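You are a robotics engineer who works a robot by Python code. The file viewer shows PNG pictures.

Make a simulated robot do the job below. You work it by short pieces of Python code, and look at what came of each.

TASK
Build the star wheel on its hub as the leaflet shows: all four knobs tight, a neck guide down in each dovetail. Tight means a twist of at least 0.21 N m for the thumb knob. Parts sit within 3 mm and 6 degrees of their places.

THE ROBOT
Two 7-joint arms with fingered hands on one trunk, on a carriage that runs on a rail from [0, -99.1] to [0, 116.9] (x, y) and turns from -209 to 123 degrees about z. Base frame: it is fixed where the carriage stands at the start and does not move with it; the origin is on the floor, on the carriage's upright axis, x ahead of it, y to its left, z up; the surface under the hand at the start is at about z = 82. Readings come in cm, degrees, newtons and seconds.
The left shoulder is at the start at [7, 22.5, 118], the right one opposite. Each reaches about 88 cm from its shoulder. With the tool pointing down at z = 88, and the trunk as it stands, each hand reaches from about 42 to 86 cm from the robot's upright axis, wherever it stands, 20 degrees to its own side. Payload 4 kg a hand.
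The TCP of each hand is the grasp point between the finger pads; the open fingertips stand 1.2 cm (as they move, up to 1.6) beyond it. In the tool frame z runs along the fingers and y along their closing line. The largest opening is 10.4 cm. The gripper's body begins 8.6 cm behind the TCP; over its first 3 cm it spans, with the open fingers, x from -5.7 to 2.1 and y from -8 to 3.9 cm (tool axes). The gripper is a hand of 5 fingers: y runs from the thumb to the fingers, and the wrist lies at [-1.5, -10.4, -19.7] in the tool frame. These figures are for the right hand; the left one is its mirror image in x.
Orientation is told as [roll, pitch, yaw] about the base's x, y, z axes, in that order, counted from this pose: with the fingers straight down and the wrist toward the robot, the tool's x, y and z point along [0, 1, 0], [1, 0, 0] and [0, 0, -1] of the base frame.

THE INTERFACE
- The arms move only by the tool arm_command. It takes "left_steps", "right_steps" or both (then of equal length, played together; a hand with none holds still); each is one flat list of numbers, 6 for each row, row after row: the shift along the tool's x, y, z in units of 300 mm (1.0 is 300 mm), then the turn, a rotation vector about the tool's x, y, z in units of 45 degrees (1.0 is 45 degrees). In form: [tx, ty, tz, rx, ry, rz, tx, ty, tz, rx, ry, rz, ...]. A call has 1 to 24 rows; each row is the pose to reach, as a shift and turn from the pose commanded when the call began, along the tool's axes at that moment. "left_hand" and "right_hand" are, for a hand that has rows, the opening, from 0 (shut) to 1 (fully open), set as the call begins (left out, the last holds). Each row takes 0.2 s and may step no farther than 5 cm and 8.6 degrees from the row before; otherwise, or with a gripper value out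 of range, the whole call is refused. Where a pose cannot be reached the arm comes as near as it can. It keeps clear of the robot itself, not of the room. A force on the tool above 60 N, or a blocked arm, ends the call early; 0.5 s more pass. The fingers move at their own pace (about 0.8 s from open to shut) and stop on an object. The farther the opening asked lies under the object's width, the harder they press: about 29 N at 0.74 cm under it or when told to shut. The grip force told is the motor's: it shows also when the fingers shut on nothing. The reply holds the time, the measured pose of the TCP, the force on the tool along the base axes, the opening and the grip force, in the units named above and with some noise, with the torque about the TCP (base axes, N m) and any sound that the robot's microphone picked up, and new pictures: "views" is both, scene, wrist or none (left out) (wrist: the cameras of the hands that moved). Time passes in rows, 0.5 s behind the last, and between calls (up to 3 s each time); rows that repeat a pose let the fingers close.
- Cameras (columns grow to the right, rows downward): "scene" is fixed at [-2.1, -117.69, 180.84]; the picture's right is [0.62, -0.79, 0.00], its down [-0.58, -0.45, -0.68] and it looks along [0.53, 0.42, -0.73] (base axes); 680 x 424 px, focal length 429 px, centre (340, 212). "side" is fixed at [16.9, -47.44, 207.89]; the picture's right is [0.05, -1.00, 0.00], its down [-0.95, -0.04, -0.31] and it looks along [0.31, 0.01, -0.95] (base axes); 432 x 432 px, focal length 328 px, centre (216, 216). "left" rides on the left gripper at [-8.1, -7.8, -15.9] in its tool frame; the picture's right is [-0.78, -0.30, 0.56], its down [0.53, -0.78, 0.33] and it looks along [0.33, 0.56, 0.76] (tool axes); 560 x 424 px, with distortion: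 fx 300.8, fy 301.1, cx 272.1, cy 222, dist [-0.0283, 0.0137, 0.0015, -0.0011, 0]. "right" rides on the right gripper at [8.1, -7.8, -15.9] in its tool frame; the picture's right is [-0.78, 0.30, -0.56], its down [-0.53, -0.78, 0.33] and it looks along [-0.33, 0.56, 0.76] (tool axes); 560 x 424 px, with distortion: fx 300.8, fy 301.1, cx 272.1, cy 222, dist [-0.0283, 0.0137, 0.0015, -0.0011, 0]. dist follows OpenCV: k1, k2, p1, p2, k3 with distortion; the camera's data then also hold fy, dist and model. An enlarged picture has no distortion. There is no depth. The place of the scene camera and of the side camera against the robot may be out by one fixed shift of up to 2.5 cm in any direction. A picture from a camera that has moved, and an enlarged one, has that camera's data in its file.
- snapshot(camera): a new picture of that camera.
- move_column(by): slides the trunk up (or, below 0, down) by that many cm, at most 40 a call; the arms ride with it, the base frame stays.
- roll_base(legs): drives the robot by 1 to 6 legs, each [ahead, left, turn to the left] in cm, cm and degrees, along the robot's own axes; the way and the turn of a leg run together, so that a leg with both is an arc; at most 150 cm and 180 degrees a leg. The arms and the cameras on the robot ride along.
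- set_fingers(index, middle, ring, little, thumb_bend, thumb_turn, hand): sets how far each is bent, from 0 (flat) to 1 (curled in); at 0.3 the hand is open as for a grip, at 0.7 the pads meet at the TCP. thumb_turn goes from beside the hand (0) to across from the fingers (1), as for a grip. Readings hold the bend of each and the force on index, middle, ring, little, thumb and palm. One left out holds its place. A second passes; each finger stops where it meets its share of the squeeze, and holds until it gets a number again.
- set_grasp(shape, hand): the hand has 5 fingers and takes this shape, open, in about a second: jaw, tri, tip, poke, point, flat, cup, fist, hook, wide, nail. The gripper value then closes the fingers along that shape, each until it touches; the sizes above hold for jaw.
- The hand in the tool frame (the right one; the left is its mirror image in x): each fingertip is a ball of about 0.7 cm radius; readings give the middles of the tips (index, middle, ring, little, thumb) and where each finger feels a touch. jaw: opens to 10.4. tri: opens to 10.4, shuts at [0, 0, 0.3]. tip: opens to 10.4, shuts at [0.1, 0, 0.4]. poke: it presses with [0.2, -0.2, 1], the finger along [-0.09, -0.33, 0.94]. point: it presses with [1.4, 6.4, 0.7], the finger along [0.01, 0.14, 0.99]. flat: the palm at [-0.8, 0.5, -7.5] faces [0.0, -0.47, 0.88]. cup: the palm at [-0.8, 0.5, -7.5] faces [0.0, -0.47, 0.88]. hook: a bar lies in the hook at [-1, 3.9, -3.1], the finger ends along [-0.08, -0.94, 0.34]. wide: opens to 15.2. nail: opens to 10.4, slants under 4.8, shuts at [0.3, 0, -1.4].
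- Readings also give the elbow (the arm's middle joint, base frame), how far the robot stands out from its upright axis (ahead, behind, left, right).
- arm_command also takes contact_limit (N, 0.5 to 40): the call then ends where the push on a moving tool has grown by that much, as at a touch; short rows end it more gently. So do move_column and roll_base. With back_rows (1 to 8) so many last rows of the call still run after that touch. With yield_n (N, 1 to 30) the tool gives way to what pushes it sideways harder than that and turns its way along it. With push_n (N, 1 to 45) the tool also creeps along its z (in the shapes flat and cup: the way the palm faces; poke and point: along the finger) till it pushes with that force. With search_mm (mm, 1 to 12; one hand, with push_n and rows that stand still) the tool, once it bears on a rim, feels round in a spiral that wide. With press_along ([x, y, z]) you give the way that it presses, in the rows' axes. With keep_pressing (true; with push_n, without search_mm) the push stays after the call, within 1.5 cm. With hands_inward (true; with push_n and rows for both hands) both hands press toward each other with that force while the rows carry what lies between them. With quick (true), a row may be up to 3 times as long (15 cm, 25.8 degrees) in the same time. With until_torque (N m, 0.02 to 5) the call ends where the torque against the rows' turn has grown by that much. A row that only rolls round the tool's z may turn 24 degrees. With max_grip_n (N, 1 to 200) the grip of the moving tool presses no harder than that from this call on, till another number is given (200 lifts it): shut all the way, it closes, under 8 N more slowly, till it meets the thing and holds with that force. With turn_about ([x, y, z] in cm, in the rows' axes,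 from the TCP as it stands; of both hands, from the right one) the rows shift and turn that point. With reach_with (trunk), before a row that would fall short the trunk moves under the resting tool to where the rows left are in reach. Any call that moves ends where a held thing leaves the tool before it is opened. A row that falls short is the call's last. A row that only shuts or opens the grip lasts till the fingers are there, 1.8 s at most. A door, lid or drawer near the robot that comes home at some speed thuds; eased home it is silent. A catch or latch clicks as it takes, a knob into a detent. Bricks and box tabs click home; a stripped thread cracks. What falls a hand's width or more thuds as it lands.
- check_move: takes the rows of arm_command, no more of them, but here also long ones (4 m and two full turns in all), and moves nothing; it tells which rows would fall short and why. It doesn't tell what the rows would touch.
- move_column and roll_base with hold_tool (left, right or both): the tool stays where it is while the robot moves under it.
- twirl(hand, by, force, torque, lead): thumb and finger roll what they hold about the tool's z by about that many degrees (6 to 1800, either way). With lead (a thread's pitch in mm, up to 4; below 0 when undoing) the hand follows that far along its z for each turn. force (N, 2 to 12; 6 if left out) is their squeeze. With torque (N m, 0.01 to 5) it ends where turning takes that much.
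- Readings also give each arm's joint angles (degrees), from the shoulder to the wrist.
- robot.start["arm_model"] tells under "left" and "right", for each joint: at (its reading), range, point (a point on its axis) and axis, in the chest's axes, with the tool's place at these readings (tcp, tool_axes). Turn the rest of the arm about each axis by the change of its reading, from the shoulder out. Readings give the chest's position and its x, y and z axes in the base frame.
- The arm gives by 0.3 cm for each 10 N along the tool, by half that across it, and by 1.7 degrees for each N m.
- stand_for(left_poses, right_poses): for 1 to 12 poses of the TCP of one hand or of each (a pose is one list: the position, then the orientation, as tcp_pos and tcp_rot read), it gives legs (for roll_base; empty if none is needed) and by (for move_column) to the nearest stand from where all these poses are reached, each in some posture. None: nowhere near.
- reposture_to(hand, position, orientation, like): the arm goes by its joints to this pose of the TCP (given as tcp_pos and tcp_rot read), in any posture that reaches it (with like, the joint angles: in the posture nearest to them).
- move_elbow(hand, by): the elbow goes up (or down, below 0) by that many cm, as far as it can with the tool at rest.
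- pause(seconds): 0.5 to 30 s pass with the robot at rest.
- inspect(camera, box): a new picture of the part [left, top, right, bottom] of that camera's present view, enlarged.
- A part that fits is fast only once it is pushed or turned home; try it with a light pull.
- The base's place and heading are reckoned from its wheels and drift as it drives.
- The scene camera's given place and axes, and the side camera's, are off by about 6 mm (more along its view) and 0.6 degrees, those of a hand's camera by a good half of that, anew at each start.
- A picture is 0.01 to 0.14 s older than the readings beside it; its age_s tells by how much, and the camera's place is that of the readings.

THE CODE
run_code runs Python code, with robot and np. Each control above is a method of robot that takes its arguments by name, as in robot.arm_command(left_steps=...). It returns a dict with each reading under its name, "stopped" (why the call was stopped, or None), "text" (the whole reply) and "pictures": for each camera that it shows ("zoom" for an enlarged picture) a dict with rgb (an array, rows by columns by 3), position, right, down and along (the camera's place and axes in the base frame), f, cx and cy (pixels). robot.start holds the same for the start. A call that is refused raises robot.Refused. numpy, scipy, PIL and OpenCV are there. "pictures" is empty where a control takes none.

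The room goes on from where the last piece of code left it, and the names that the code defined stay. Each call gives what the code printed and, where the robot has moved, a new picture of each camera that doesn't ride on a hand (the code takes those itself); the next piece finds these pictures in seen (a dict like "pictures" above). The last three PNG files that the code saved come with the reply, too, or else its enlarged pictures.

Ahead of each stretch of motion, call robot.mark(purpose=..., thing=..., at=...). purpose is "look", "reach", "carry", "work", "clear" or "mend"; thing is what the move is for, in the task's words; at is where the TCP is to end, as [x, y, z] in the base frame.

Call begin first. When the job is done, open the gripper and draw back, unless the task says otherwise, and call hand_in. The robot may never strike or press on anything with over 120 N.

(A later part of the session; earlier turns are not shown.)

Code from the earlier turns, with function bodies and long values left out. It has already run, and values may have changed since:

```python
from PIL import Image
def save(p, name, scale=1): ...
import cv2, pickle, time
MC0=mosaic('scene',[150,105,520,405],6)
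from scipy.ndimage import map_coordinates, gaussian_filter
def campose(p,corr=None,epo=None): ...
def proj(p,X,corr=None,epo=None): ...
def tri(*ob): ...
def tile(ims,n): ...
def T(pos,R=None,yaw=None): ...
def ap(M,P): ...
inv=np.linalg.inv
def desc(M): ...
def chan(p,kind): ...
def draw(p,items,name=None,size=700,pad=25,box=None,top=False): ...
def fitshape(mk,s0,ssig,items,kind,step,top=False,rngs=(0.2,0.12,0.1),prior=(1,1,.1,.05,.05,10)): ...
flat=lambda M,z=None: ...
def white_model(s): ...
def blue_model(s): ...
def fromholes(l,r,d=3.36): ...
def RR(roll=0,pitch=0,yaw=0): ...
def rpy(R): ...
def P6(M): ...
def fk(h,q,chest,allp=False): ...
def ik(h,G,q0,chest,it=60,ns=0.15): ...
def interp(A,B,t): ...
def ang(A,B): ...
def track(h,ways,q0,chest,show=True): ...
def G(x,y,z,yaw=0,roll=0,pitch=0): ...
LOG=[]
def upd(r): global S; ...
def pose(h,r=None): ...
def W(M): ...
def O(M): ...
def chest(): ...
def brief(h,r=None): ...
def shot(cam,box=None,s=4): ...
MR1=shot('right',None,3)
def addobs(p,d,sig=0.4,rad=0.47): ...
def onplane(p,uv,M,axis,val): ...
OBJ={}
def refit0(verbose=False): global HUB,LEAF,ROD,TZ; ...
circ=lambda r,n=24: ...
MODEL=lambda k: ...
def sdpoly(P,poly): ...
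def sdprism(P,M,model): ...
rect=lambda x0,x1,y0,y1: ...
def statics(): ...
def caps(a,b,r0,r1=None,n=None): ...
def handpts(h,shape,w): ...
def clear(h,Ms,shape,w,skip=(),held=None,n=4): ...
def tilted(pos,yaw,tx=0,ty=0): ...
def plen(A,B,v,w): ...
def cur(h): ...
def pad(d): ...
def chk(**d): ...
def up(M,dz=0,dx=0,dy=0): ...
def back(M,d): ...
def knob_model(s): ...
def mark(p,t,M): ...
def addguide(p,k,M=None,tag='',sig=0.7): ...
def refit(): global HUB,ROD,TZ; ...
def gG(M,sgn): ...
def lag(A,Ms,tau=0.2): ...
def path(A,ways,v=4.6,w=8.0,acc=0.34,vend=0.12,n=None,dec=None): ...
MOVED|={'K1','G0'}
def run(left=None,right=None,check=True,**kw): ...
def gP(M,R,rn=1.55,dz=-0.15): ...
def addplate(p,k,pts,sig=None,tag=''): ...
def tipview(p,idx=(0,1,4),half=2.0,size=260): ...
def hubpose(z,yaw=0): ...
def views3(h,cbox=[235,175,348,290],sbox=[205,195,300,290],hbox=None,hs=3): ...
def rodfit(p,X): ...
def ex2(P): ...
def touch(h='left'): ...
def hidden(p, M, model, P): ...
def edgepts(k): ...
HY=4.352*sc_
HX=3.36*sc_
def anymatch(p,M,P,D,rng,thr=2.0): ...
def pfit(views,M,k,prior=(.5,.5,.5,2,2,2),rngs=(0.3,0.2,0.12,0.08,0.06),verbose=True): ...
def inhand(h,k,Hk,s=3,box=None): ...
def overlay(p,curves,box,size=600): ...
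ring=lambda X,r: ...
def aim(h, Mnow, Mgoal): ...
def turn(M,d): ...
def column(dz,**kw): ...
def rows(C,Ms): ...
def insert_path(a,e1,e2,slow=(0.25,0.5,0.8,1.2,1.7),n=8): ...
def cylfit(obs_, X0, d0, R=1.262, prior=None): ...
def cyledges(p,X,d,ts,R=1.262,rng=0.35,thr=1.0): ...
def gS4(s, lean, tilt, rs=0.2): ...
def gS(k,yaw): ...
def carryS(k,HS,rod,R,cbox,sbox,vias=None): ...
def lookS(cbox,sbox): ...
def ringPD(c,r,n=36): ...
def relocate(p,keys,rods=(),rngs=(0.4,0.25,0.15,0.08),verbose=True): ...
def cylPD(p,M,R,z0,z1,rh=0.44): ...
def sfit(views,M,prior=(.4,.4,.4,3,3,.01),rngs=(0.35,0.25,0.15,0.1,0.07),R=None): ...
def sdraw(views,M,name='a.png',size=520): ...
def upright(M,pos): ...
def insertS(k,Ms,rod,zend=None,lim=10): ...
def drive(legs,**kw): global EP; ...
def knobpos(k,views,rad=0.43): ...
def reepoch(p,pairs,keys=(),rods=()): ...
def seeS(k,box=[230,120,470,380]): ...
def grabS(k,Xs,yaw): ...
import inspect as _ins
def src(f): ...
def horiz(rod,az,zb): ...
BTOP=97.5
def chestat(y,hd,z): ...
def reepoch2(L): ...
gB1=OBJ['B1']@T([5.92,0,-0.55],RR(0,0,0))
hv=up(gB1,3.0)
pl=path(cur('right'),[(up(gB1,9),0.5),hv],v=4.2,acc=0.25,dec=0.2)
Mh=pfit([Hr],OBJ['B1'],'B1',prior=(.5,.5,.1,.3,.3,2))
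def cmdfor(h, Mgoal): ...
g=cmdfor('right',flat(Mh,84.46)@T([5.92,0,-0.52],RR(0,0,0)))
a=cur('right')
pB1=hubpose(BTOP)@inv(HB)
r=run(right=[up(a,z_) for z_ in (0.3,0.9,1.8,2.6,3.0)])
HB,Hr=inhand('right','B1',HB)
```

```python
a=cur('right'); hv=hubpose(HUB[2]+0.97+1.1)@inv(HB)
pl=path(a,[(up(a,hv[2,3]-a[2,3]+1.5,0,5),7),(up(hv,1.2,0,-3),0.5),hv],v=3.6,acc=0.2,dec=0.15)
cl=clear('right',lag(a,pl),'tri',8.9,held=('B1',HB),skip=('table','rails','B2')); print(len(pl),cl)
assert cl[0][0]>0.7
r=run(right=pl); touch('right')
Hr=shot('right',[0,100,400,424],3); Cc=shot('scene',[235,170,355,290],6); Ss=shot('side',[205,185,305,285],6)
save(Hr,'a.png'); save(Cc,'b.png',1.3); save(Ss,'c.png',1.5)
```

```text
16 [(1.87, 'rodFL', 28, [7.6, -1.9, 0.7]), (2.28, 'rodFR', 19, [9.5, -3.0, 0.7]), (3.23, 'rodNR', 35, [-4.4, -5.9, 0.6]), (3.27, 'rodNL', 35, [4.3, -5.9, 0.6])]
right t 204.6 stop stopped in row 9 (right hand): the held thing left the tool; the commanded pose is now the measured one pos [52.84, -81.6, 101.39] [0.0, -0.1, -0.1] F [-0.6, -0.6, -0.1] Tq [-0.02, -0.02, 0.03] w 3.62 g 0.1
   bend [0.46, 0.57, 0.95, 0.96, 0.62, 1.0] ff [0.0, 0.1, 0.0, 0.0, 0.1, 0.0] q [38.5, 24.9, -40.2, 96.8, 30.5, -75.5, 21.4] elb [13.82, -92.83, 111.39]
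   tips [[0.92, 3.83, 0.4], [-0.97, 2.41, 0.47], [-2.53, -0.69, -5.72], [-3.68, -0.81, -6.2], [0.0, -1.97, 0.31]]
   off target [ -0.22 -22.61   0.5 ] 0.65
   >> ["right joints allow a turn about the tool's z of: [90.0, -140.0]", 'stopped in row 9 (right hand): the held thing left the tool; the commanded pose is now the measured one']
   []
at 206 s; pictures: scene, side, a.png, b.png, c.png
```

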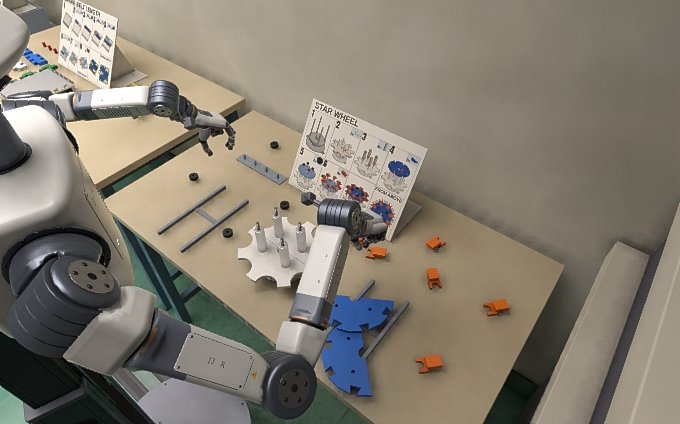

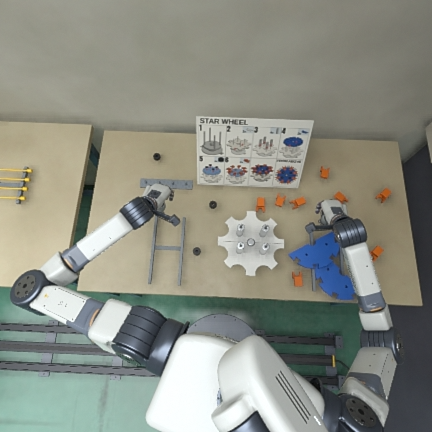

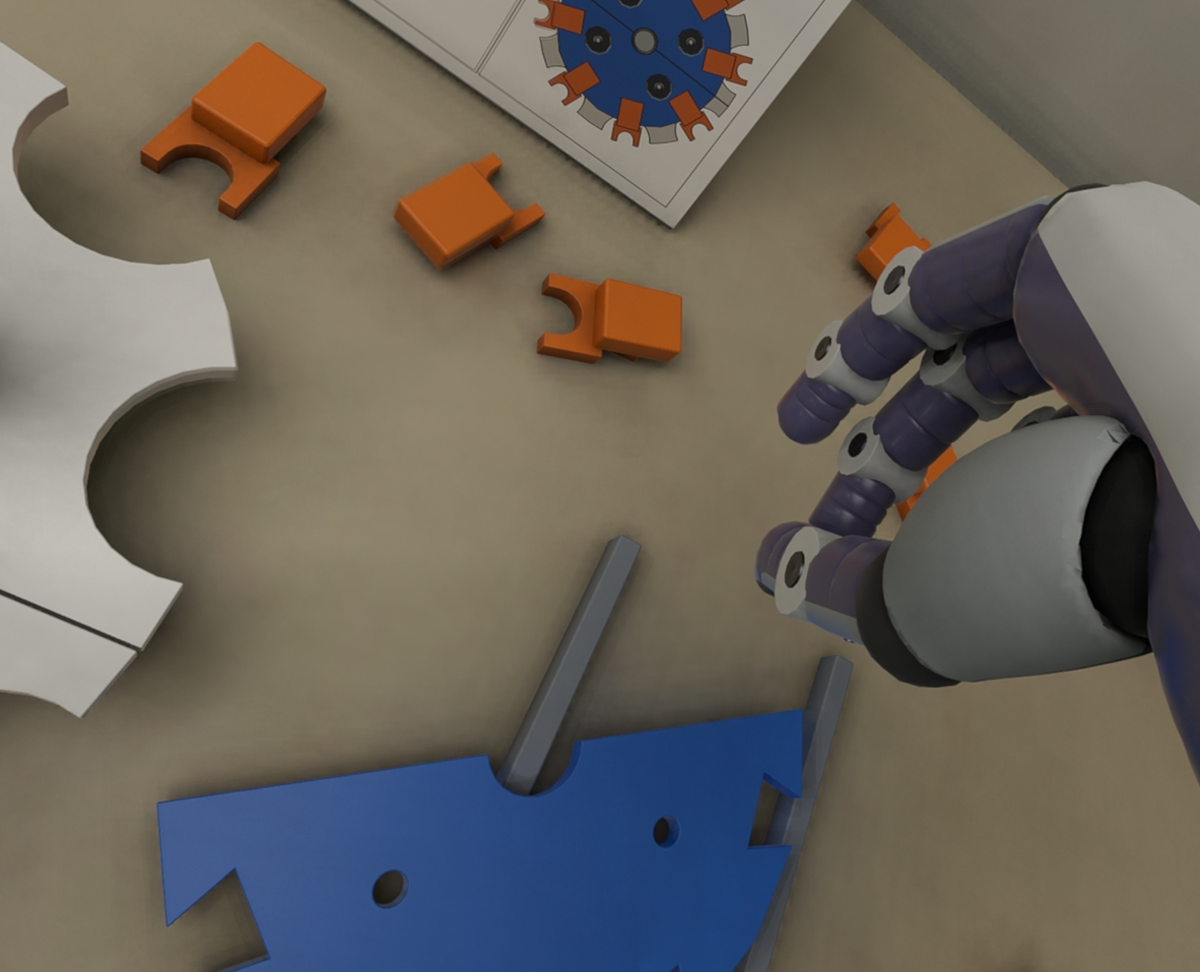

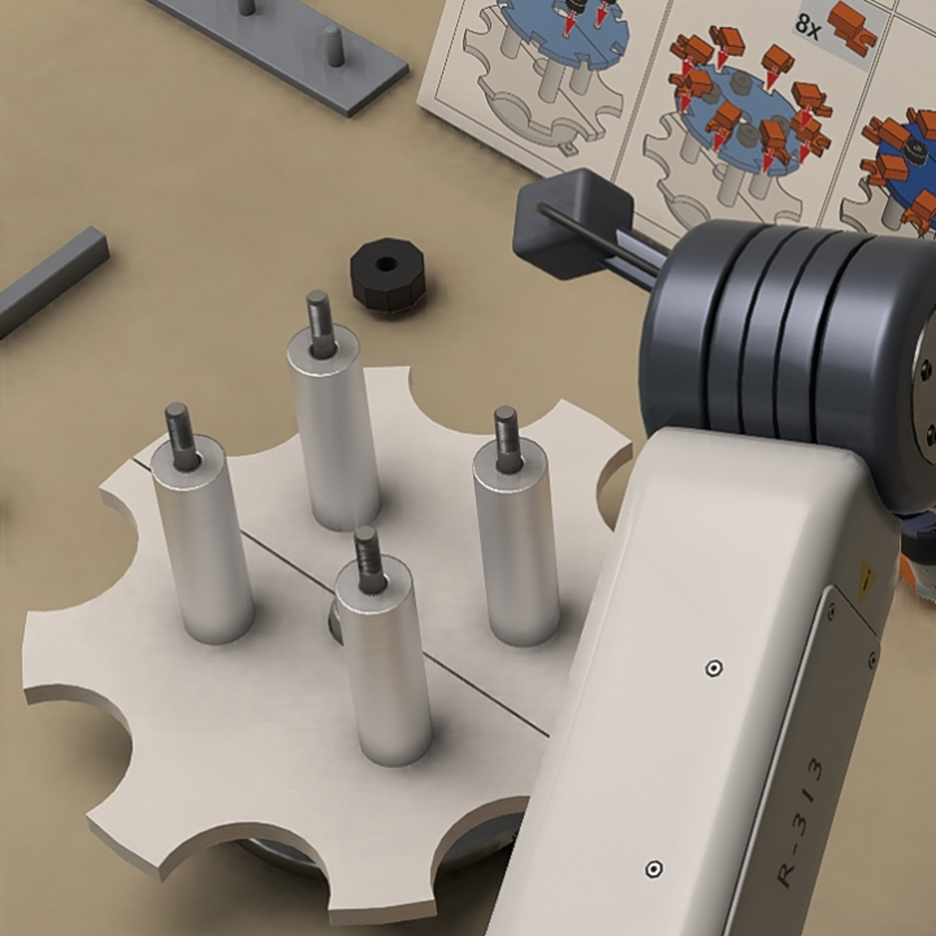

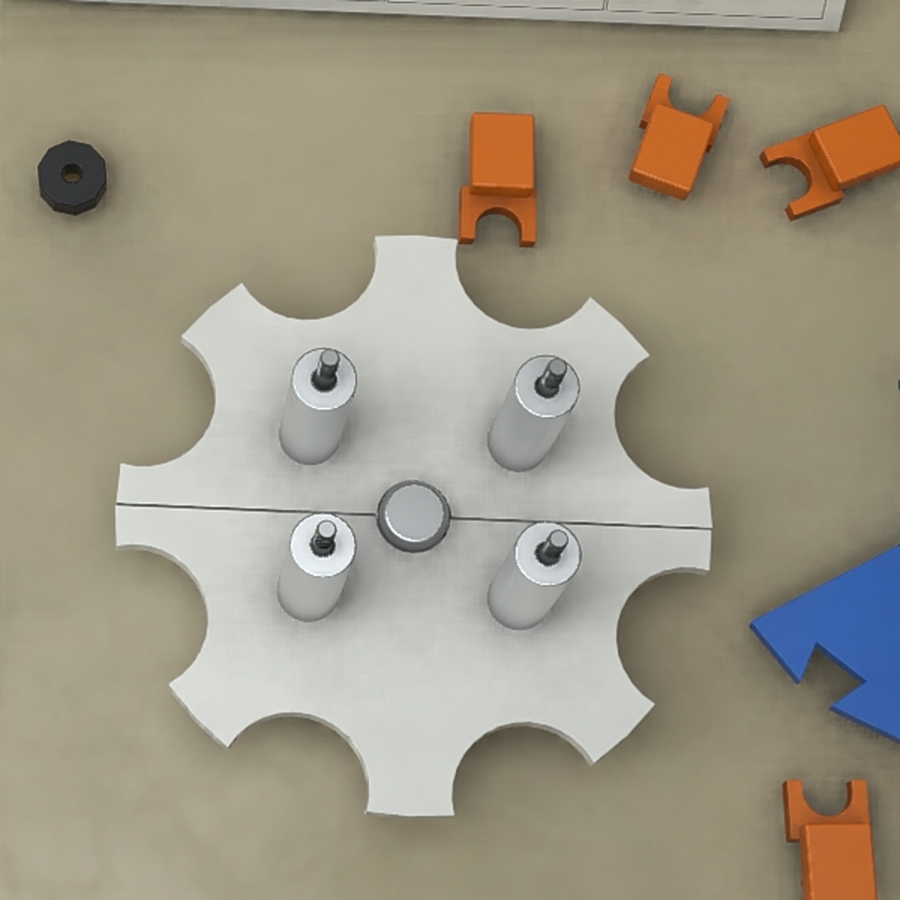

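```python
print(r['text'][-1200:])
Cc=shot('scene',[285,240,525,410],5); Ss=shot('side',[270,155,405,310],6); Hr=shot('right',None,2.5)
save(Cc,'a.png'); save(Ss,'b.png',1.2); save(Hr,'c.png')
```

```text
0.0, 0.0, 0.1]
left_fingertips: [[-0.9, 2.87, 0.43], [0.81, 2.93, 0.43], [2.42, -0.66, -5.45], [3.57, -0.73, -6.12], [0.02, -2.98, 0.24]]
left_joint angles: [-19.1, 66.7, 9.6, 126.2, 43.9, -64.5, 38.8]
left_elbow: [22.99, -1.1, 122.1]
right_tcp_pos: [52.84, -81.6, 101.39]
right_tcp_rot: [0.0, -0.1, -0.1]
right_contact_force: [-0.6, -0.6, -0.1]
right_torque: [-0.02, -0.02, 0.03]
right_gripper_width: 3.62
right_gripper_force: 0.1
right_shape: tri
right_bend: [0.46, 0.57, 0.95, 0.96, 0.62, 1.0]
right_finger forces: [0.0, 0.1, 0.0, 0.0, 0.1, 0.0]
right_fingertips: [[0.92, 3.83, 0.4], [-0.97, 2.41, 0.47], [-2.53, -0.69, -5.72], [-3.68, -0.81, -6.2], [0.0, -1.97, 0.31]]
right_joint angles: [38.5, 24.9, -40.2, 96.8, 30.5, -75.5, 21.4]
right_elbow: [13.82, -92.83, 111.39]
right joints allow a turn about the tool's z of: [90.0, -140.0]
trunk travel left (down, up): [-84.6, 9.4]
robot x, y, heading: [-0.42, -50.14, -20.1]
stands out: [66.9, 77.1, 181.8, 70.9]
chest position: [-0.03, -50.27, 135.05]
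chest axes: [[0.9384, -0.3455, -0.0002], [0.3455, 0.9384, 0.0019], [-0.0005, -0.0018, 1.0]]
stopped in row 9 (right hand): the held thing left the tool; the commanded pose is now the measured one
at 206 s; pictures: a.png, b.png, c.png
```

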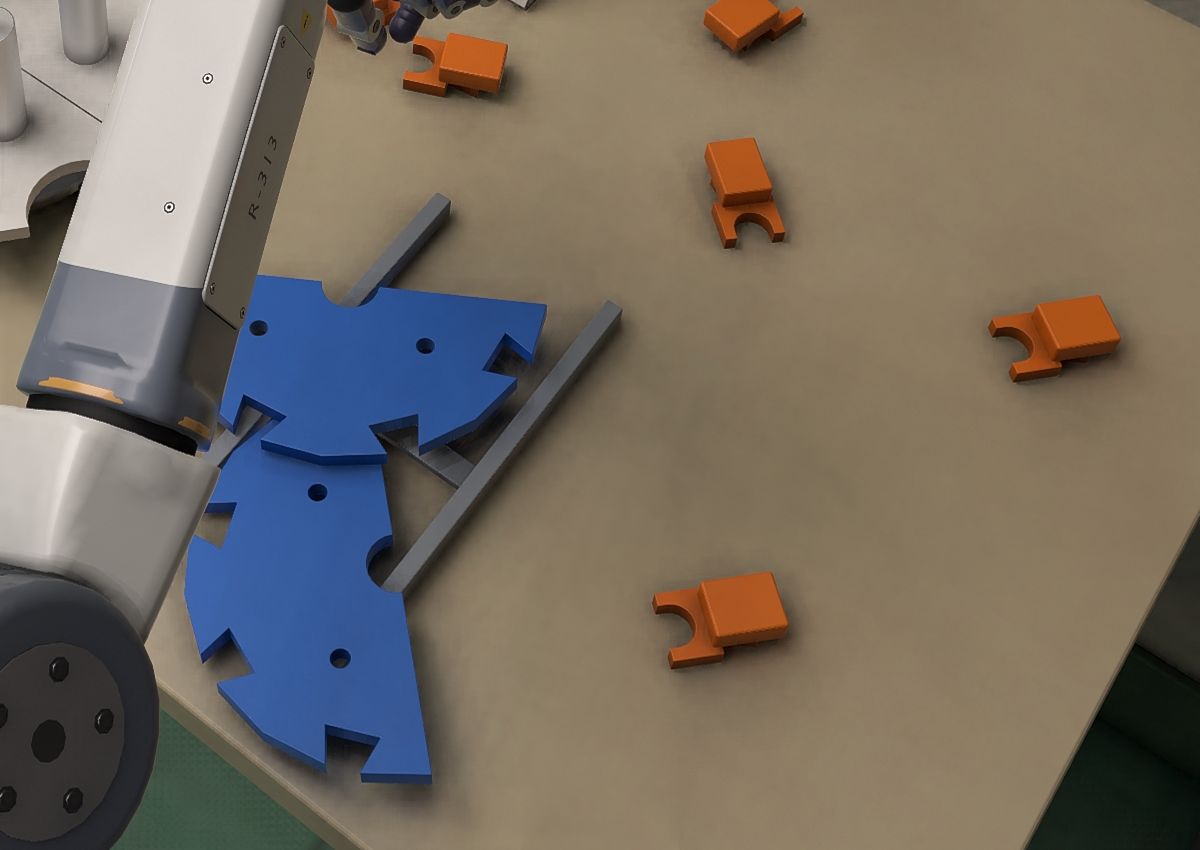

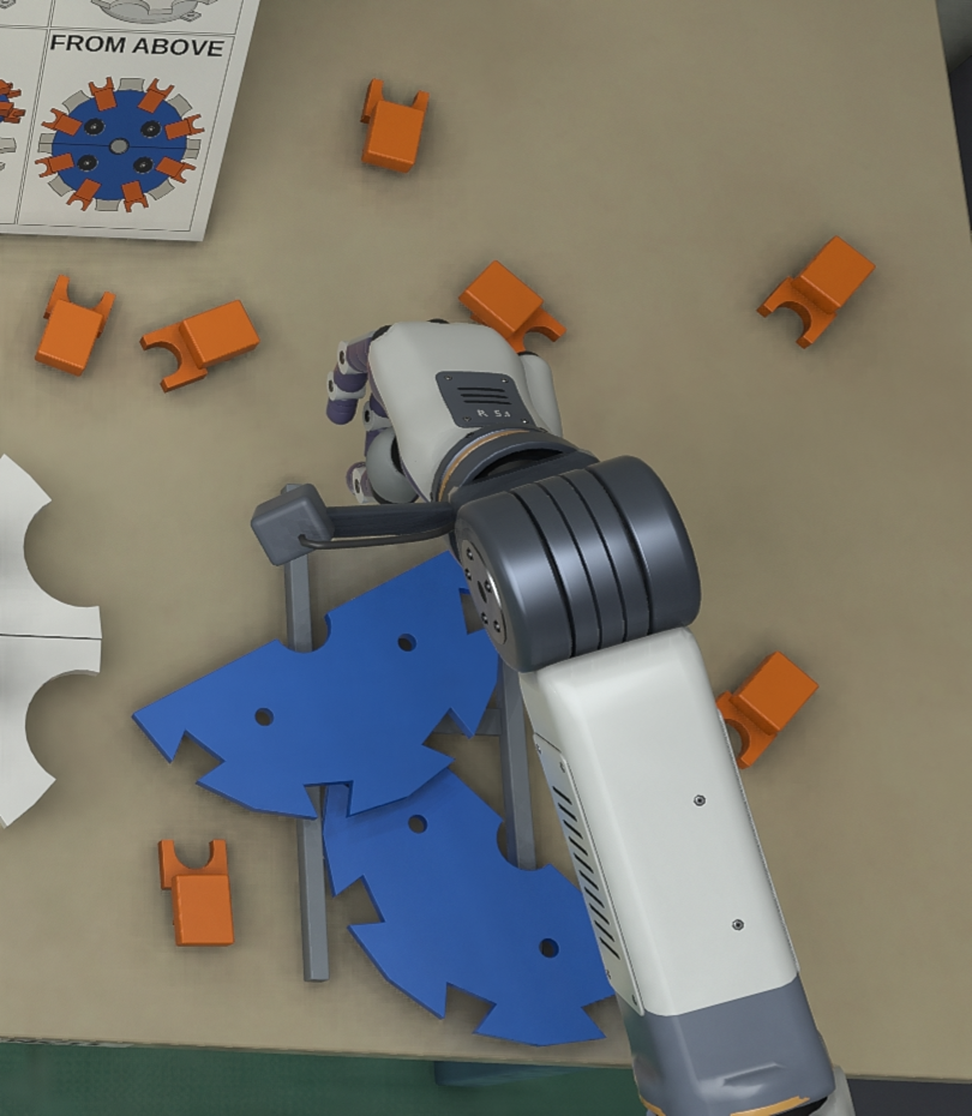

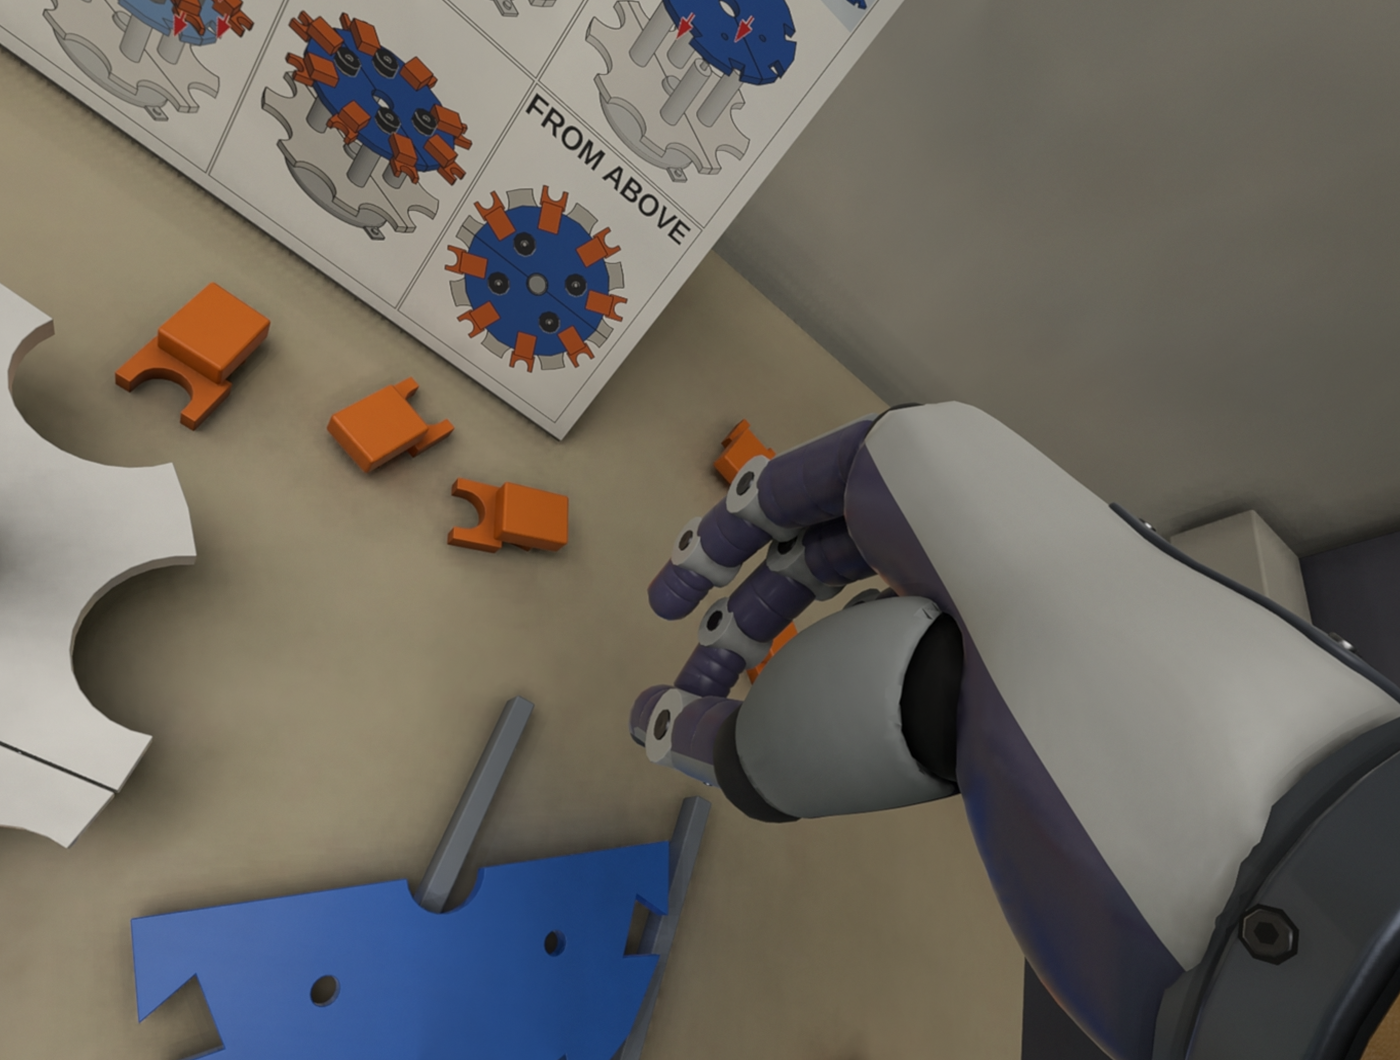

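```python
B1old=OBJ['B1'].copy(); B2old=OBJ['B2'].copy()
def t3(us,uc): 
    return tri((Ss,np.array(us)/1.2),(Cc,np.array(uc)))
h1,_=t3((264,717),(259,328)); h2,_=t3((407,642),(425,346)); h3,_=t3((418,824),(317,492)); h4,_=t3((549,948),(340,658))
print(h1,h2,h3,h4)
def fromh(ha,hb):
    # ha at +y, hb at -y of the plate
    y=(ha-hb)/np.linalg.norm(ha-hb); x=np.cross(y,[0,0,1]); x/=np.linalg.norm(x); R=np.c_[x,y,np.cross(x,y)]; return T((ha+hb)/2-x*HX,R)
M1=fromh(h2,h1); M2=fromh(h4,h3); print(desc(M1),desc(M2))
Hr=shot('right',[0,250,330,424],4)
M1=pfit([Cc,Ss,Hr],M1,'B1',prior=(.5,.5,.5,8,8,3),rngs=(0.8,0.5,0.3,0.2,0.12,0.08)); M2=pfit([Cc,Ss],M2,'B2',prior=(.5,.5,.5,8,8,3),rngs=(0.8,0.5,0.3,0.2,0.12,0.08))
print(desc(B2old))
Image.fromarray(tile([draw(p_,[(M1,MODEL('B1')),(M2,MODEL('B2'))],None,800,top=True) for p_ in (Cc,Ss)],2)).save('a.png')
save(Hr,'b.png')
for L in LOG:
    for h in ('left','right'):
        if L[h+'_gripper_width']>8 and L[h+'_gripper_force']>3: print(h,L['time'],L[h+'_shape'],L[h+'_gripper_width'],L[h+'_gripper_force'],L[h+'_bend'],L[h+'_finger forces'],L[h+'_fingertips'],L[h+'_contact_force'])
```

```text
[ 44.077 -80.819  84.281] [ 48.331 -88.477  84.899] [ 38.754 -88.767  83.934] [ 32.514 -94.893  84.572]
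[  49.17  -83.     84.59    4.04    0.   -150.95] [ 38.01 -94.25  84.25   4.17   0.   134.48]
[  49.05  -83.05   84.67    3.57   -2.1  -150.97] [('sc', 500, 0.12), ('si', 479, 0.68), ('ri', 284, 0.15)] holes [[48.23, -88.53, 85.06], [43.96, -80.87, 84.52]]
[ 38.02 -94.25  84.51   4.3    4.85 134.7 ] [('sc', 475, 0.19), ('si', 440, 0.14)] holes [[32.51, -94.91, 84.55], [38.77, -88.78, 83.89]]
[ 38.1  -94.12  84.43   0.     0.   133.6 ]
left 37.5 fingers 10.97 4.8 [0.29, 0.33, 0.95, 0.96, 0.03, 0.97] [0.0, 4.2, 0.1, 0.0, 4.1, 0.0] [[-0.73, 5.97, 0.21], [1.23, 5.47, 0.62], [2.51, -0.7, -5.53], [3.67, -0.81, -6.19], [-0.31, -6.36, -0.1]] [0.3, 0.2, 2.3]
left 38.3 tri 10.11 17.9 [0.32, 0.31, 0.96, 0.97, 0.3, 0.97] [7.4, 4.9, 0.0, 0.1, 13.5, 0.1] [[-0.88, 5.67, 0.28], [0.85, 5.68, 0.39], [2.55, -0.72, -5.7], [3.6, -0.84, -6.28], [-0.11, -6.13, 0.16]] [-0.2, -0.3, 2.3]
left 45.9 tri 10.18 20.2 [0.3, 0.31, 0.97, 0.98, 0.29, 0.97] [9.8, 7.5, 0.0, 0.1, 19.7, 0.0] [[-0.91, 5.94, 0.35], [0.92, 5.84, 0.39], [2.52, -0.68, -5.78], [3.62, -0.81, -6.36], [-0.03, -6.21, 0.06]] [-1.1, -0.5, 3.3]
left 47.3 tri 10.13 19.5 [0.3, 0.31, 1.0, 1.0, 0.3, 0.96] [11.6, 9.0, 0.0, 0.0, 20.4, 0.0] [[-0.77, 5.91, 0.21], [1.04, 5.77, 0.39], [2.5, -0.54, -6.49], [3.71, -0.48, -7.1], [-0.27, -6.11, 0.13]] [0.1, -0.7, -1.2]
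left 47.8 tri 10.13 19.6 [0.3, 0.31, 1.0, 1.0, 0.3, 0.96] [11.5, 9.0, 0.1, 0.1, 20.4, 0.0] [[-0.77, 5.91, 0.21], [1.04, 5.77, 0.39], [2.51, -0.58, -6.62], [3.71, -0.48, -7.1], [-0.27, -6.11, 0.13]] [0.9, 0.1, -2.8]
left 51.9 tri 10.13 19.8 [0.31, 0.31, 1.0, 1.0, 0.3, 0.96] [10.8, 9.2, 0.0, 0.0, 20.0, 0.0] [[-0.93, 5.94, 0.23], [0.94, 5.84, 0.46], [2.54, -0.43, -6.48], [3.71, -0.48, -7.1], [-0.27, -6.11, 0.13]] [0.4, -0.3, -1.8]
left 54.4 tri 10.14 20.3 [0.31, 0.31, 1.0, 1.0, 0.3, 0.96] [11.1, 9.7, 0.0, 0.0, 19.0, 0.0] [[-0.78, 5.9, 0.3], [1.0, 5.72, 0.43], [2.54, -0.43, -6.48], [3.71, -0.48, -7.1], [-0.27, -6.11, 0.13]] [1.9, -0.4, -2.4]
left 58.4 tri 10.14 20.2 [0.31, 0.32, 1.0, 1.0, 0.3, 0.96] [9.7, 9.3, 0.0, 0.0, 19.1, 0.0] [[-0.91, 5.79, 0.35], [0.91, 5.67, 0.39], [2.54, -0.43, -6.48], [3.71, -0.48, -7.1], [-0.09, -6.13, 0.07]] [-0.3, -0.6, -1.6]
left 67.0 tri 10.21 17.9 [0.29, 0.3, 0.97, 0.98, 0.26, 0.97] [11.4, 7.9, 0.0, 0.0, 18.4, 0.0] [[-0.88, 6.1, 0.21], [0.88, 5.94, 0.34], [2.5, -0.74, -5.81], [3.65, -0.77, -6.52], [-0.11, -6.14, 0.11]] [0.1, -0.4, 2.1]
left 68.5 tri 10.4 17.4 [0.29, 0.3, 1.0, 1.0, 0.3, 0.96] [11.7, 8.3, 0.0, 0.0, 19.9, 0.0] [[-0.81, 6.05, 0.2], [1.05, 5.83, 0.44], [2.49, -0.53, -6.51], [3.66, -0.61, -7.04], [-0.32, -6.03, 0.1]] [0.7, -0.8, -1.9]
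left 73.6 tri 10.16 17.9 [0.3, 0.3, 1.0, 1.0, 0.3, 0.96] [10.7, 8.7, 0.0, 0.0, 19.8, 0.0] [[-0.81, 6.05, 0.2], [1.05, 5.83, 0.44], [2.49, -0.53, -6.51], [3.75, -0.6, -7.12], [-0.22, -6.06, 0.19]] [-0.5, 0.5, -1.6]
left 76.2 tri 10.15 17.9 [0.3, 0.3, 1.0, 1.0, 0.3, 0.96] [10.0, 8.8, 0.1, 0.0, 20.7, 0.0] [[-0.81, 6.05, 0.2], [1.05, 5.83, 0.44], [2.49, -0.53, -6.51], [3.75, -0.6, -7.12], [-0.29, -6.08, 0.06]] [1.2, 0.3, -2.5]
left 80.1 tri 10.2 17.7 [0.29, 0.3, 1.0, 1.0, 0.3, 0.96] [9.2, 9.1, 0.1, 0.0, 21.3, 2.7] [[-0.81, 6.05, 0.2], [0.98, 5.92, 0.4], [2.49, -0.53, -6.51], [3.75, -0.6, -7.12], [-0.33, -5.99, 0.23]] [-0.4, -0.4, 1.7]
right 201.1 tri 8.93 17.7 [0.34, 0.39, 0.97, 0.99, 0.37, 0.98] [6.8, 9.5, 0.1, 0.0, 16.5, 0.0] [[0.92, 5.09, 0.56], [-0.92, 4.79, 0.45], [-2.51, -0.65, -5.91], [-3.6, -0.89, -6.57], [-0.03, -4.86, 0.45]] [0.5, -1.1, 0.1]
right 202.5 tri 8.93 18.1 [0.35, 0.39, 1.0, 1.0, 0.37, 0.98] [6.4, 10.7, 0.0, 0.1, 17.5, 0.0] [[0.72, 5.02, 0.55], [-0.92, 4.79, 0.45], [-2.56, -0.52, -6.44], [-3.73, -0.64, -7.11], [-0.03, -4.86, 0.45]] [0.3, -0.6, -2.0]
at 206 s; pictures: a.png, b.png
```

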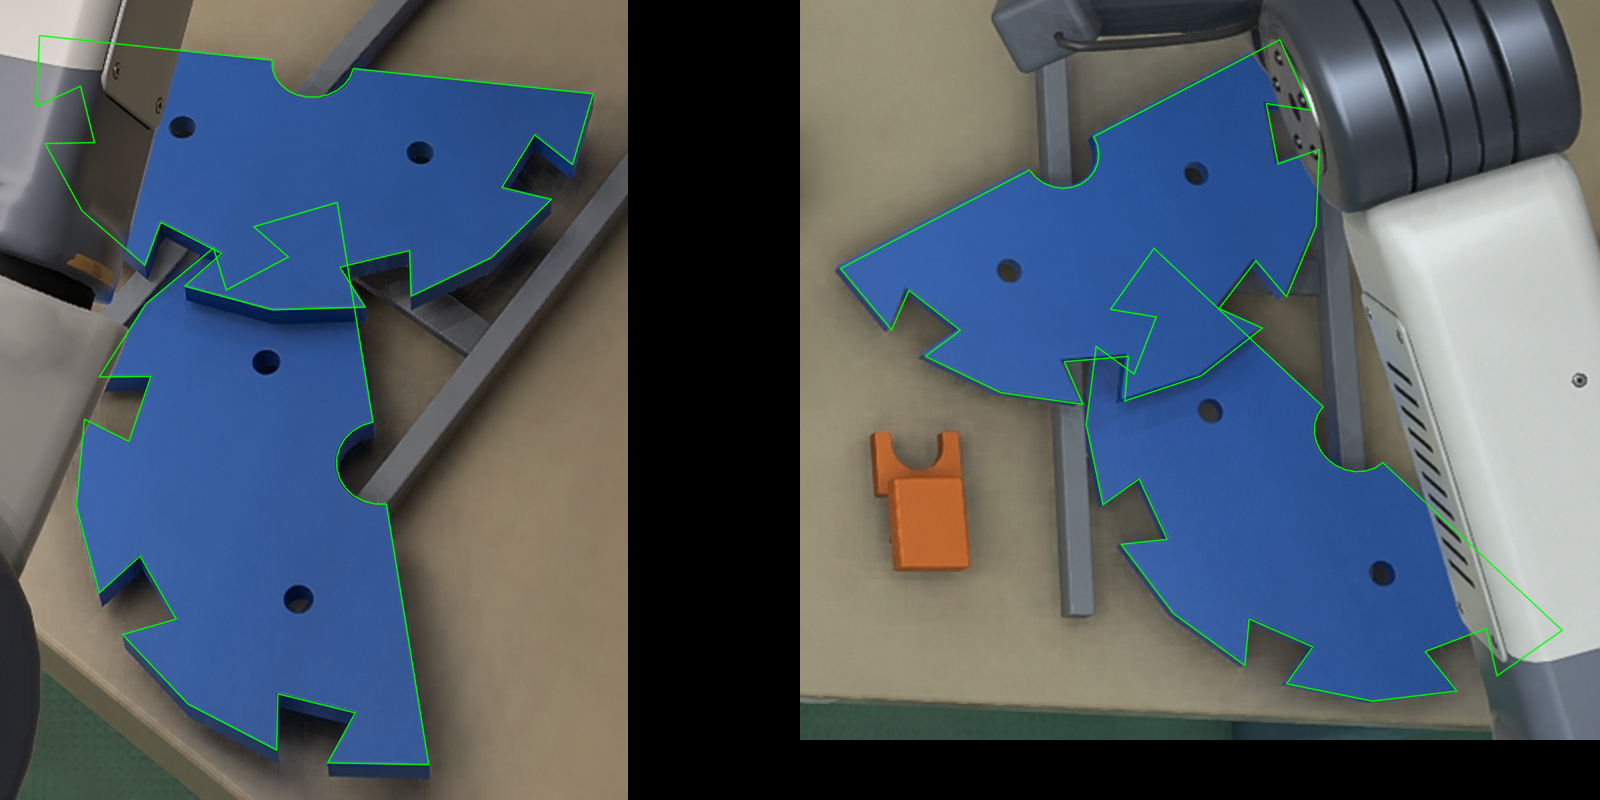

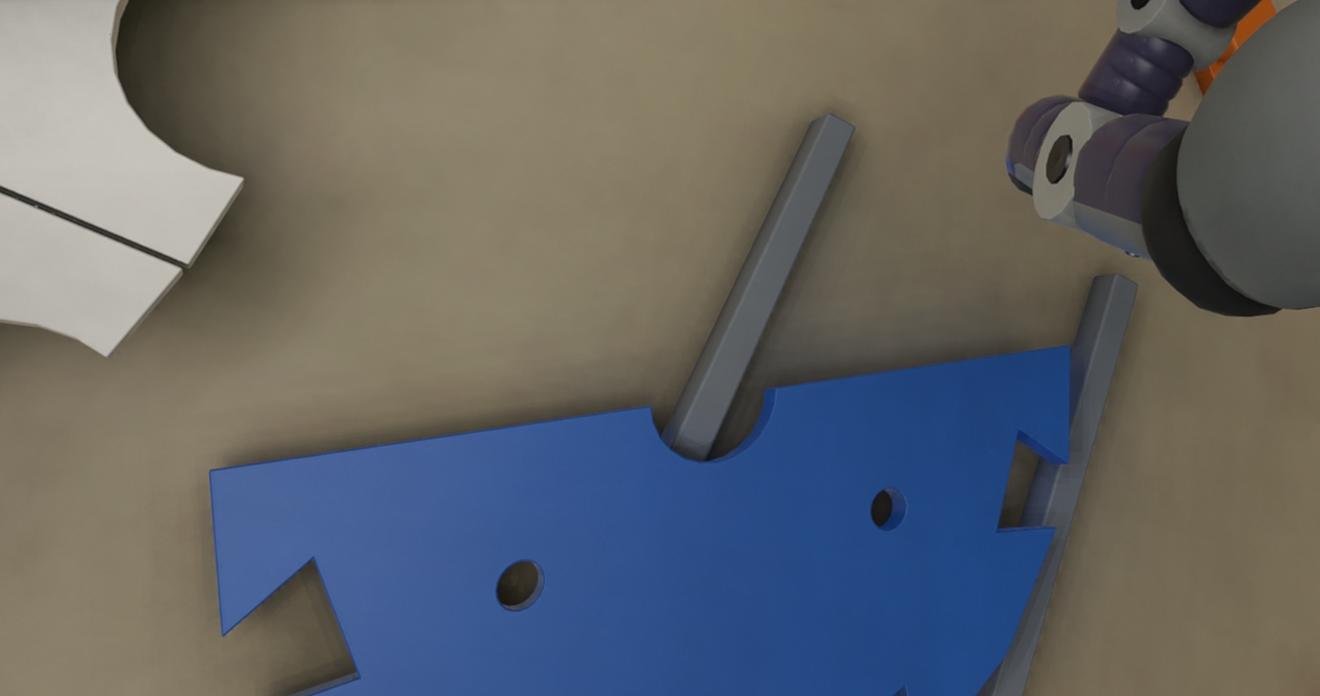

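```python
def rectify(p,M,ppc=45):
    xs=np.arange(-0.5,11,1/ppc); ys=np.arange(11,-11,-1/ppc); Y,X=np.meshgrid(ys,xs[::-1]); P=ap(M,np.c_[X.ravel(),Y.ravel(),np.zeros(X.size)])
    u=proj(p,P); im=np.stack([map_coordinates(p['rgb'][...,c].astype(np.float32),[u[:,1]-0.5,u[:,0]-0.5],order=1).reshape(X.shape) for c in range(3)],-1)
    m=(sdpoly(np.c_[X.ravel(),Y.ravel()],MODEL('B1')[0][0]).reshape(X.shape)<-0.15)&(im[...,2]>im[...,0]+25)&(np.hypot(X-HX,np.abs(Y)-HY)>0.65)
    g=im[...,2]+im[...,1]; w=m.astype(float); lo=gaussian_filter(g*w,40)/(gaussian_filter(w,40)+1e-6); hi=gaussian_filter(g*w,3)/(gaussian_filter(w,3)+1e-6)
    return np.repeat((np.clip(128+(hi-lo)*30,0,255)*m).astype(np.uint8)[...,None],3,2)
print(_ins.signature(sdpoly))
olds=[(n_,globals()[n_]) for n_ in ('MC0','MC1','MS0','MS1','MR0','MR1','MR2','MR3','MR4','MR5')]
for n_,p_ in olds: print(n_,p_['rgb'].shape,round(p_['f']/np.linalg.norm(campose(p_)[1]-B1old[:3,3]),1),proj(p_,ap(B1old,[5,0,0])).round())
Cz=shot('scene',[320,285,400,340],6)
Image.fromarray(tile([rectify(MC0,B1old),rectify(Cz,M1),rectify(MC0,B2old),rectify(Cc,M2),rectify(MR1,B1old),rectify(Hr,M1)],2)).save('a.png')
```

```text
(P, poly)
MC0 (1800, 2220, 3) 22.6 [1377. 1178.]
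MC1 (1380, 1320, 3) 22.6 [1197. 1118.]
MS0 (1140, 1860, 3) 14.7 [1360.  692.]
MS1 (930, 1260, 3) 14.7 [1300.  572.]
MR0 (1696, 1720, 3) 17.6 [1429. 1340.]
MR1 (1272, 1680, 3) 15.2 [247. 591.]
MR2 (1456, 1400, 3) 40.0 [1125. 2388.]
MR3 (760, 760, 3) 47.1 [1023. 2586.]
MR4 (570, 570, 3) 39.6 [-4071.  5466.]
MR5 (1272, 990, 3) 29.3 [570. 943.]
at 206 s; pictures: a.png
```

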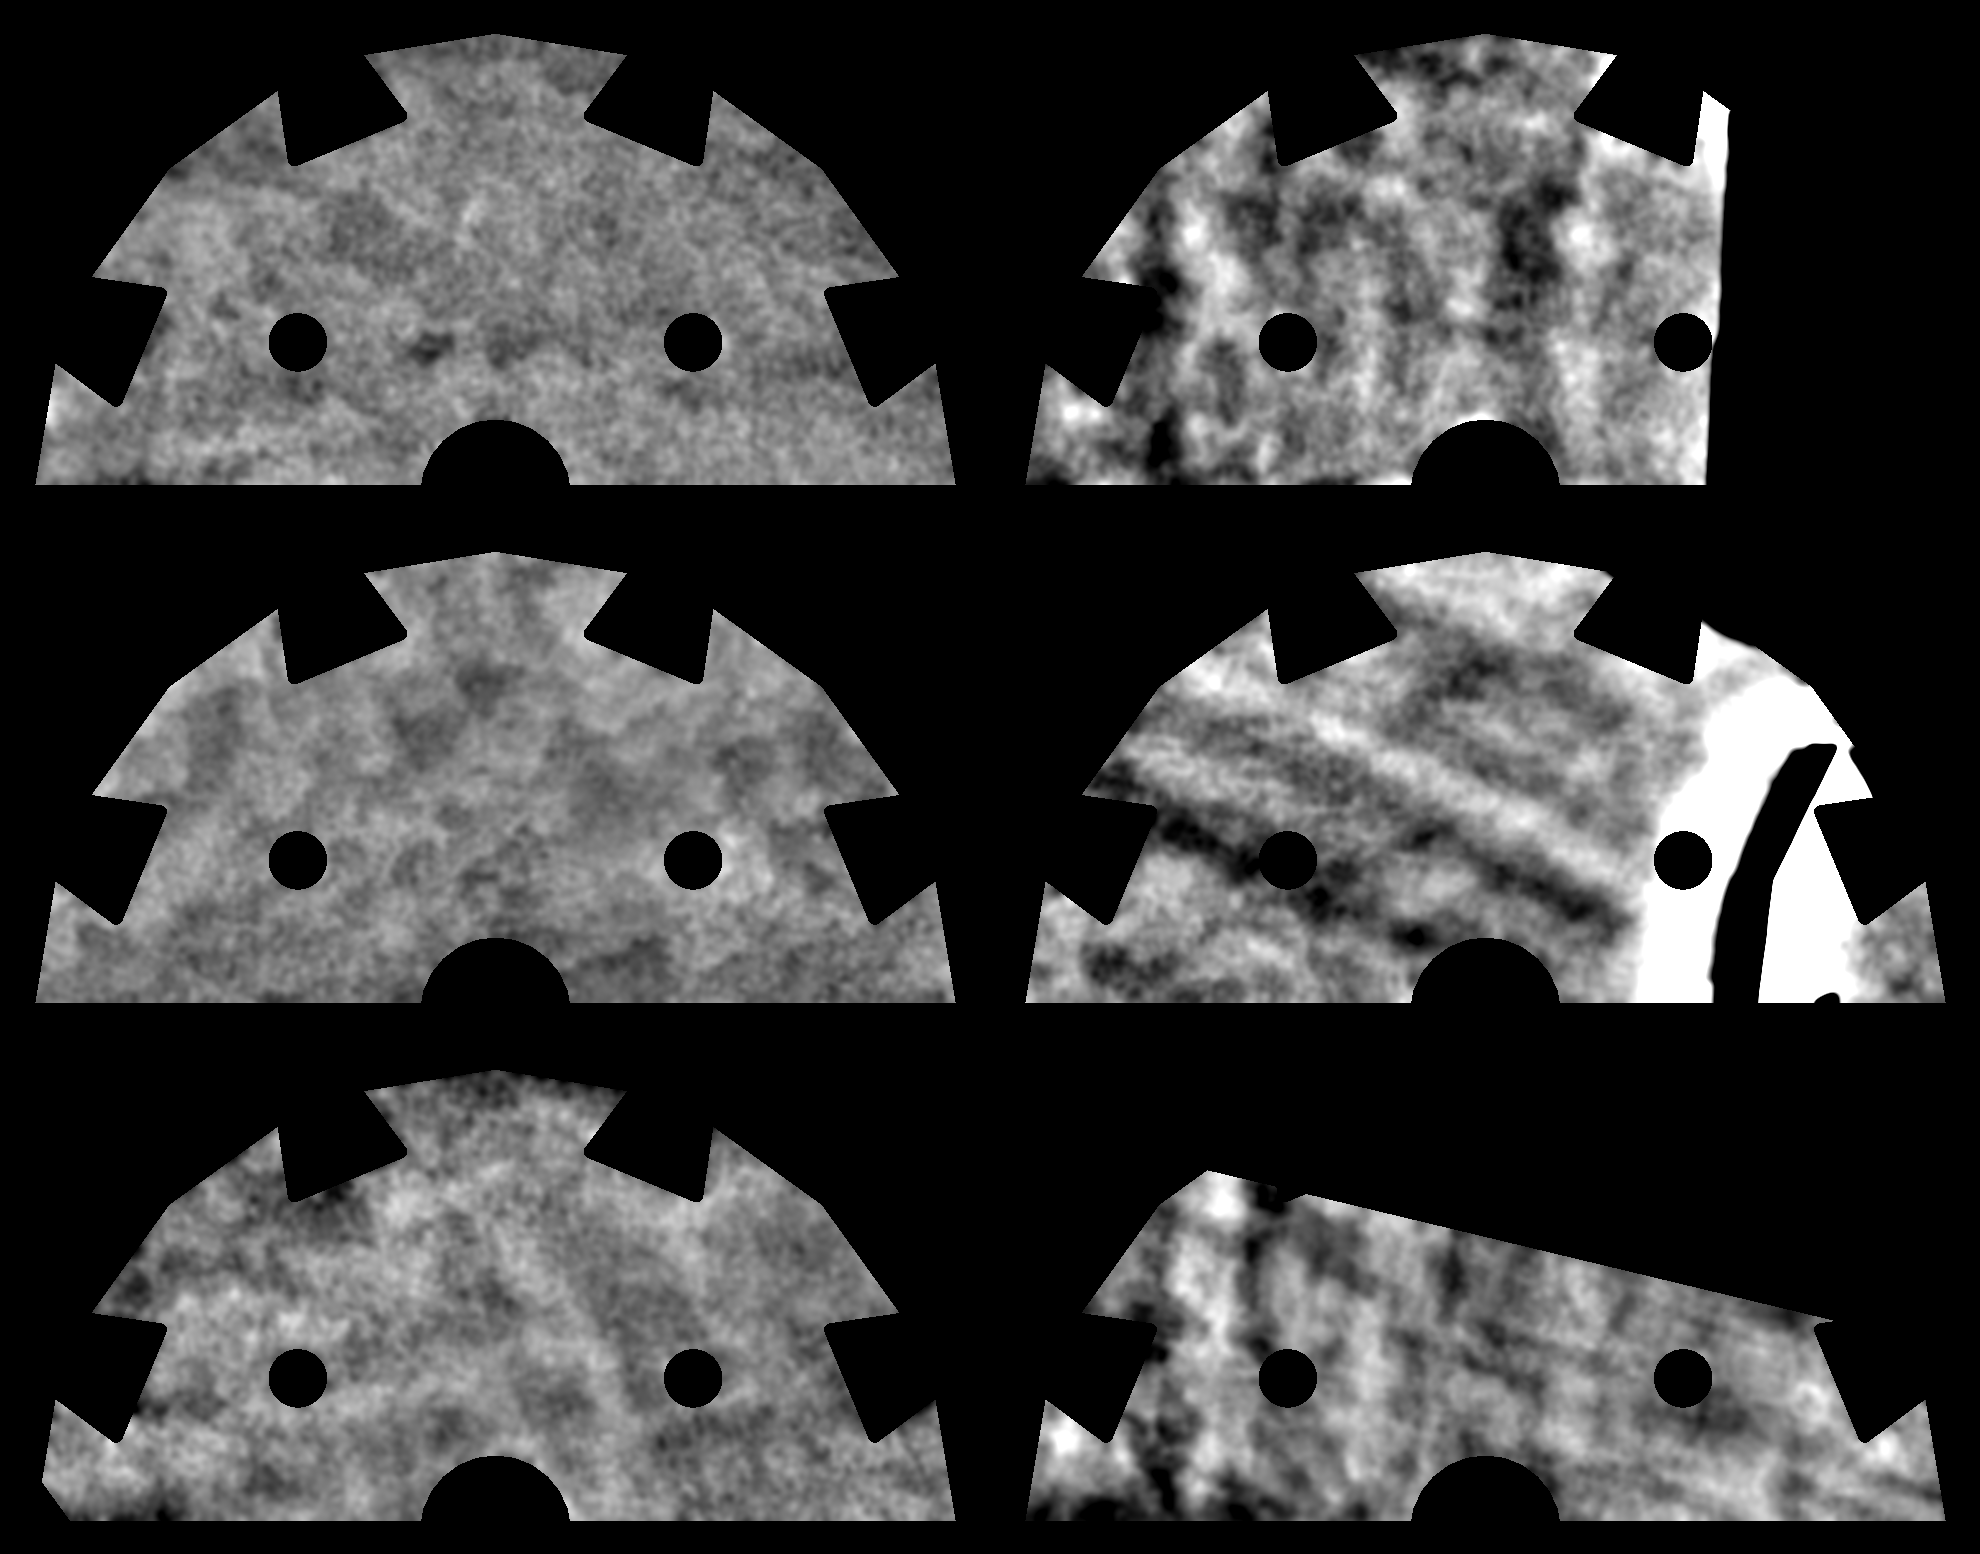

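```python
def tex(p,M,ppc=20,lo_=0.7,hi_=0.1,ex=None):
    xs=np.arange(0,10.5,1/ppc); ys=np.linspace(10.5,-10.5,21*ppc+1); Y,X=np.meshgrid(ys,xs[::-1]); P=ap(M,np.c_[X.ravel(),Y.ravel(),np.zeros(X.size)])
    u=proj(p,P); im=np.stack([map_coordinates(p['rgb'][...,c].astype(np.float32),[u[:,1]-0.5,u[:,0]-0.5],order=1).reshape(X.shape) for c in range(3)],-1)
    m=(sdpoly(np.c_[X.ravel(),Y.ravel()],MODEL('B1')[0][0]).reshape(X.shape)<-0.25)&(im[...,2]>im[...,0]+45)&(np.hypot(X-HX,np.abs(Y)-HY)>0.7)
    m=cv2.erode(m.astype(np.uint8),np.ones((5,5)))>0
    if ex is not None: m&=ex(X,Y)
    g=np.log(im[...,2]+im[...,1]+1); w=m.astype(float); f=lambda s:gaussian_filter(g*w,s*ppc)/(gaussian_filter(w,s*ppc)+1e-6)
    d=(f(hi_)-f(lo_))*m; s=1.48*np.median(np.abs(d[m])) if m.any() else 1
    return np.clip(d,-2.5*s,2.5*s),m
def cor(A,B,mir=False):
    b,mb=(B[0][:,::-1],B[1][:,::-1]) if mir else B; m=A[1]&mb
    return round(float(np.corrcoef(A[0][m],b[m])[0,1]),2) if m.sum()>500 else None
o1={n_:tex(p_,B1old) for n_,p_ in olds if n_ in('MC0','MC1','MS0','MS1','MR0','MR1','MR5')}
for n_ in o1: print(n_,[cor(o1[n_],o1[m_]) for m_ in o1])
o2={n_:tex(p_,B2old) for n_,p_ in olds if n_ in('MC0','MC1','MS0','MS1','MR0','MR1','MR5')}
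n2=tex(Cc,M2,ex=lambda X,Y:Y>-3); n2s=tex(Ss,M2,ex=lambda X,Y:Y>-3)
print('B2 old vs new',[(cor(o2[m_],n2),cor(o2[m_],n2,True),cor(o2[m_],n2s),cor(o2[m_],n2s,True)) for m_ in o2])
for nm,p_ in (('sc',Cz),('si',Ss),('ri',Hr)):
    n1=tex(p_,M1); print('B1',nm,[(cor(o1[m_],n1),cor(o1[m_],n1,True)) for m_ in o1])
print('B1 vs B2 old',[(cor(o1[m_],o2[m_]),cor(o1[m_],o2[m_],True)) for m_ in o1])
```

```text
MC0 [1.0, 0.19, 0.12, 0.02, 0.15, 0.02, 0.12]
MC1 [0.19, 1.0, 0.08, 0.06, 0.04, -0.04, 0.08]
MS0 [0.12, 0.08, 1.0, 0.19, 0.27, 0.15, 0.15]
MS1 [0.02, 0.06, 0.19, 1.0, None, 0.23, 0.19]
MR0 [0.15, 0.04, 0.27, None, 1.0, -0.08, 0.14]
MR1 [0.02, -0.04, 0.15, 0.23, -0.08, 1.0, 0.09]
MR5 [0.12, 0.08, 0.15, 0.19, 0.14, 0.09, 1.0]
B2 old vs new [(0.1, 0.09, 0.12, 0.18), (0.39, 0.28, 0.55, 0.1), (0.07, 0.15, 0.02, 0.04), (None, 0.52, None, 0.19), (0.21, 0.11, 0.34, 0.08), (0.2, -0.02, 0.15, 0.14), (None, 0.47, None, None)]
B1 sc [(0.06, -0.01), (0.01, 0.02), (-0.03, 0.07), (-0.12, -0.21), (0.05, 0.14), (0.02, 0.09), (-0.14, 0.05)]
B1 si [(-0.05, 0.04), (-0.12, 0.05), (-0.05, 0.05), (-0.09, 0.0), (-0.04, 0.07), (0.01, 0.05), (-0.2, 0.11)]
B1 ri [(0.05, -0.03), (-0.1, -0.02), (0.02, -0.06), (-0.09, -0.05), (-0.07, 0.0), (0.12, -0.05), (0.11, -0.09)]
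B1 vs B2 old [(-0.09, -0.13), (0.02, -0.27), (-0.0, -0.03), (None, -0.16), (-0.16, -0.27), (0.01, 0.04), (-0.33, 0.58)]
at 206 s; pictures: none, as the robot has not moved
```

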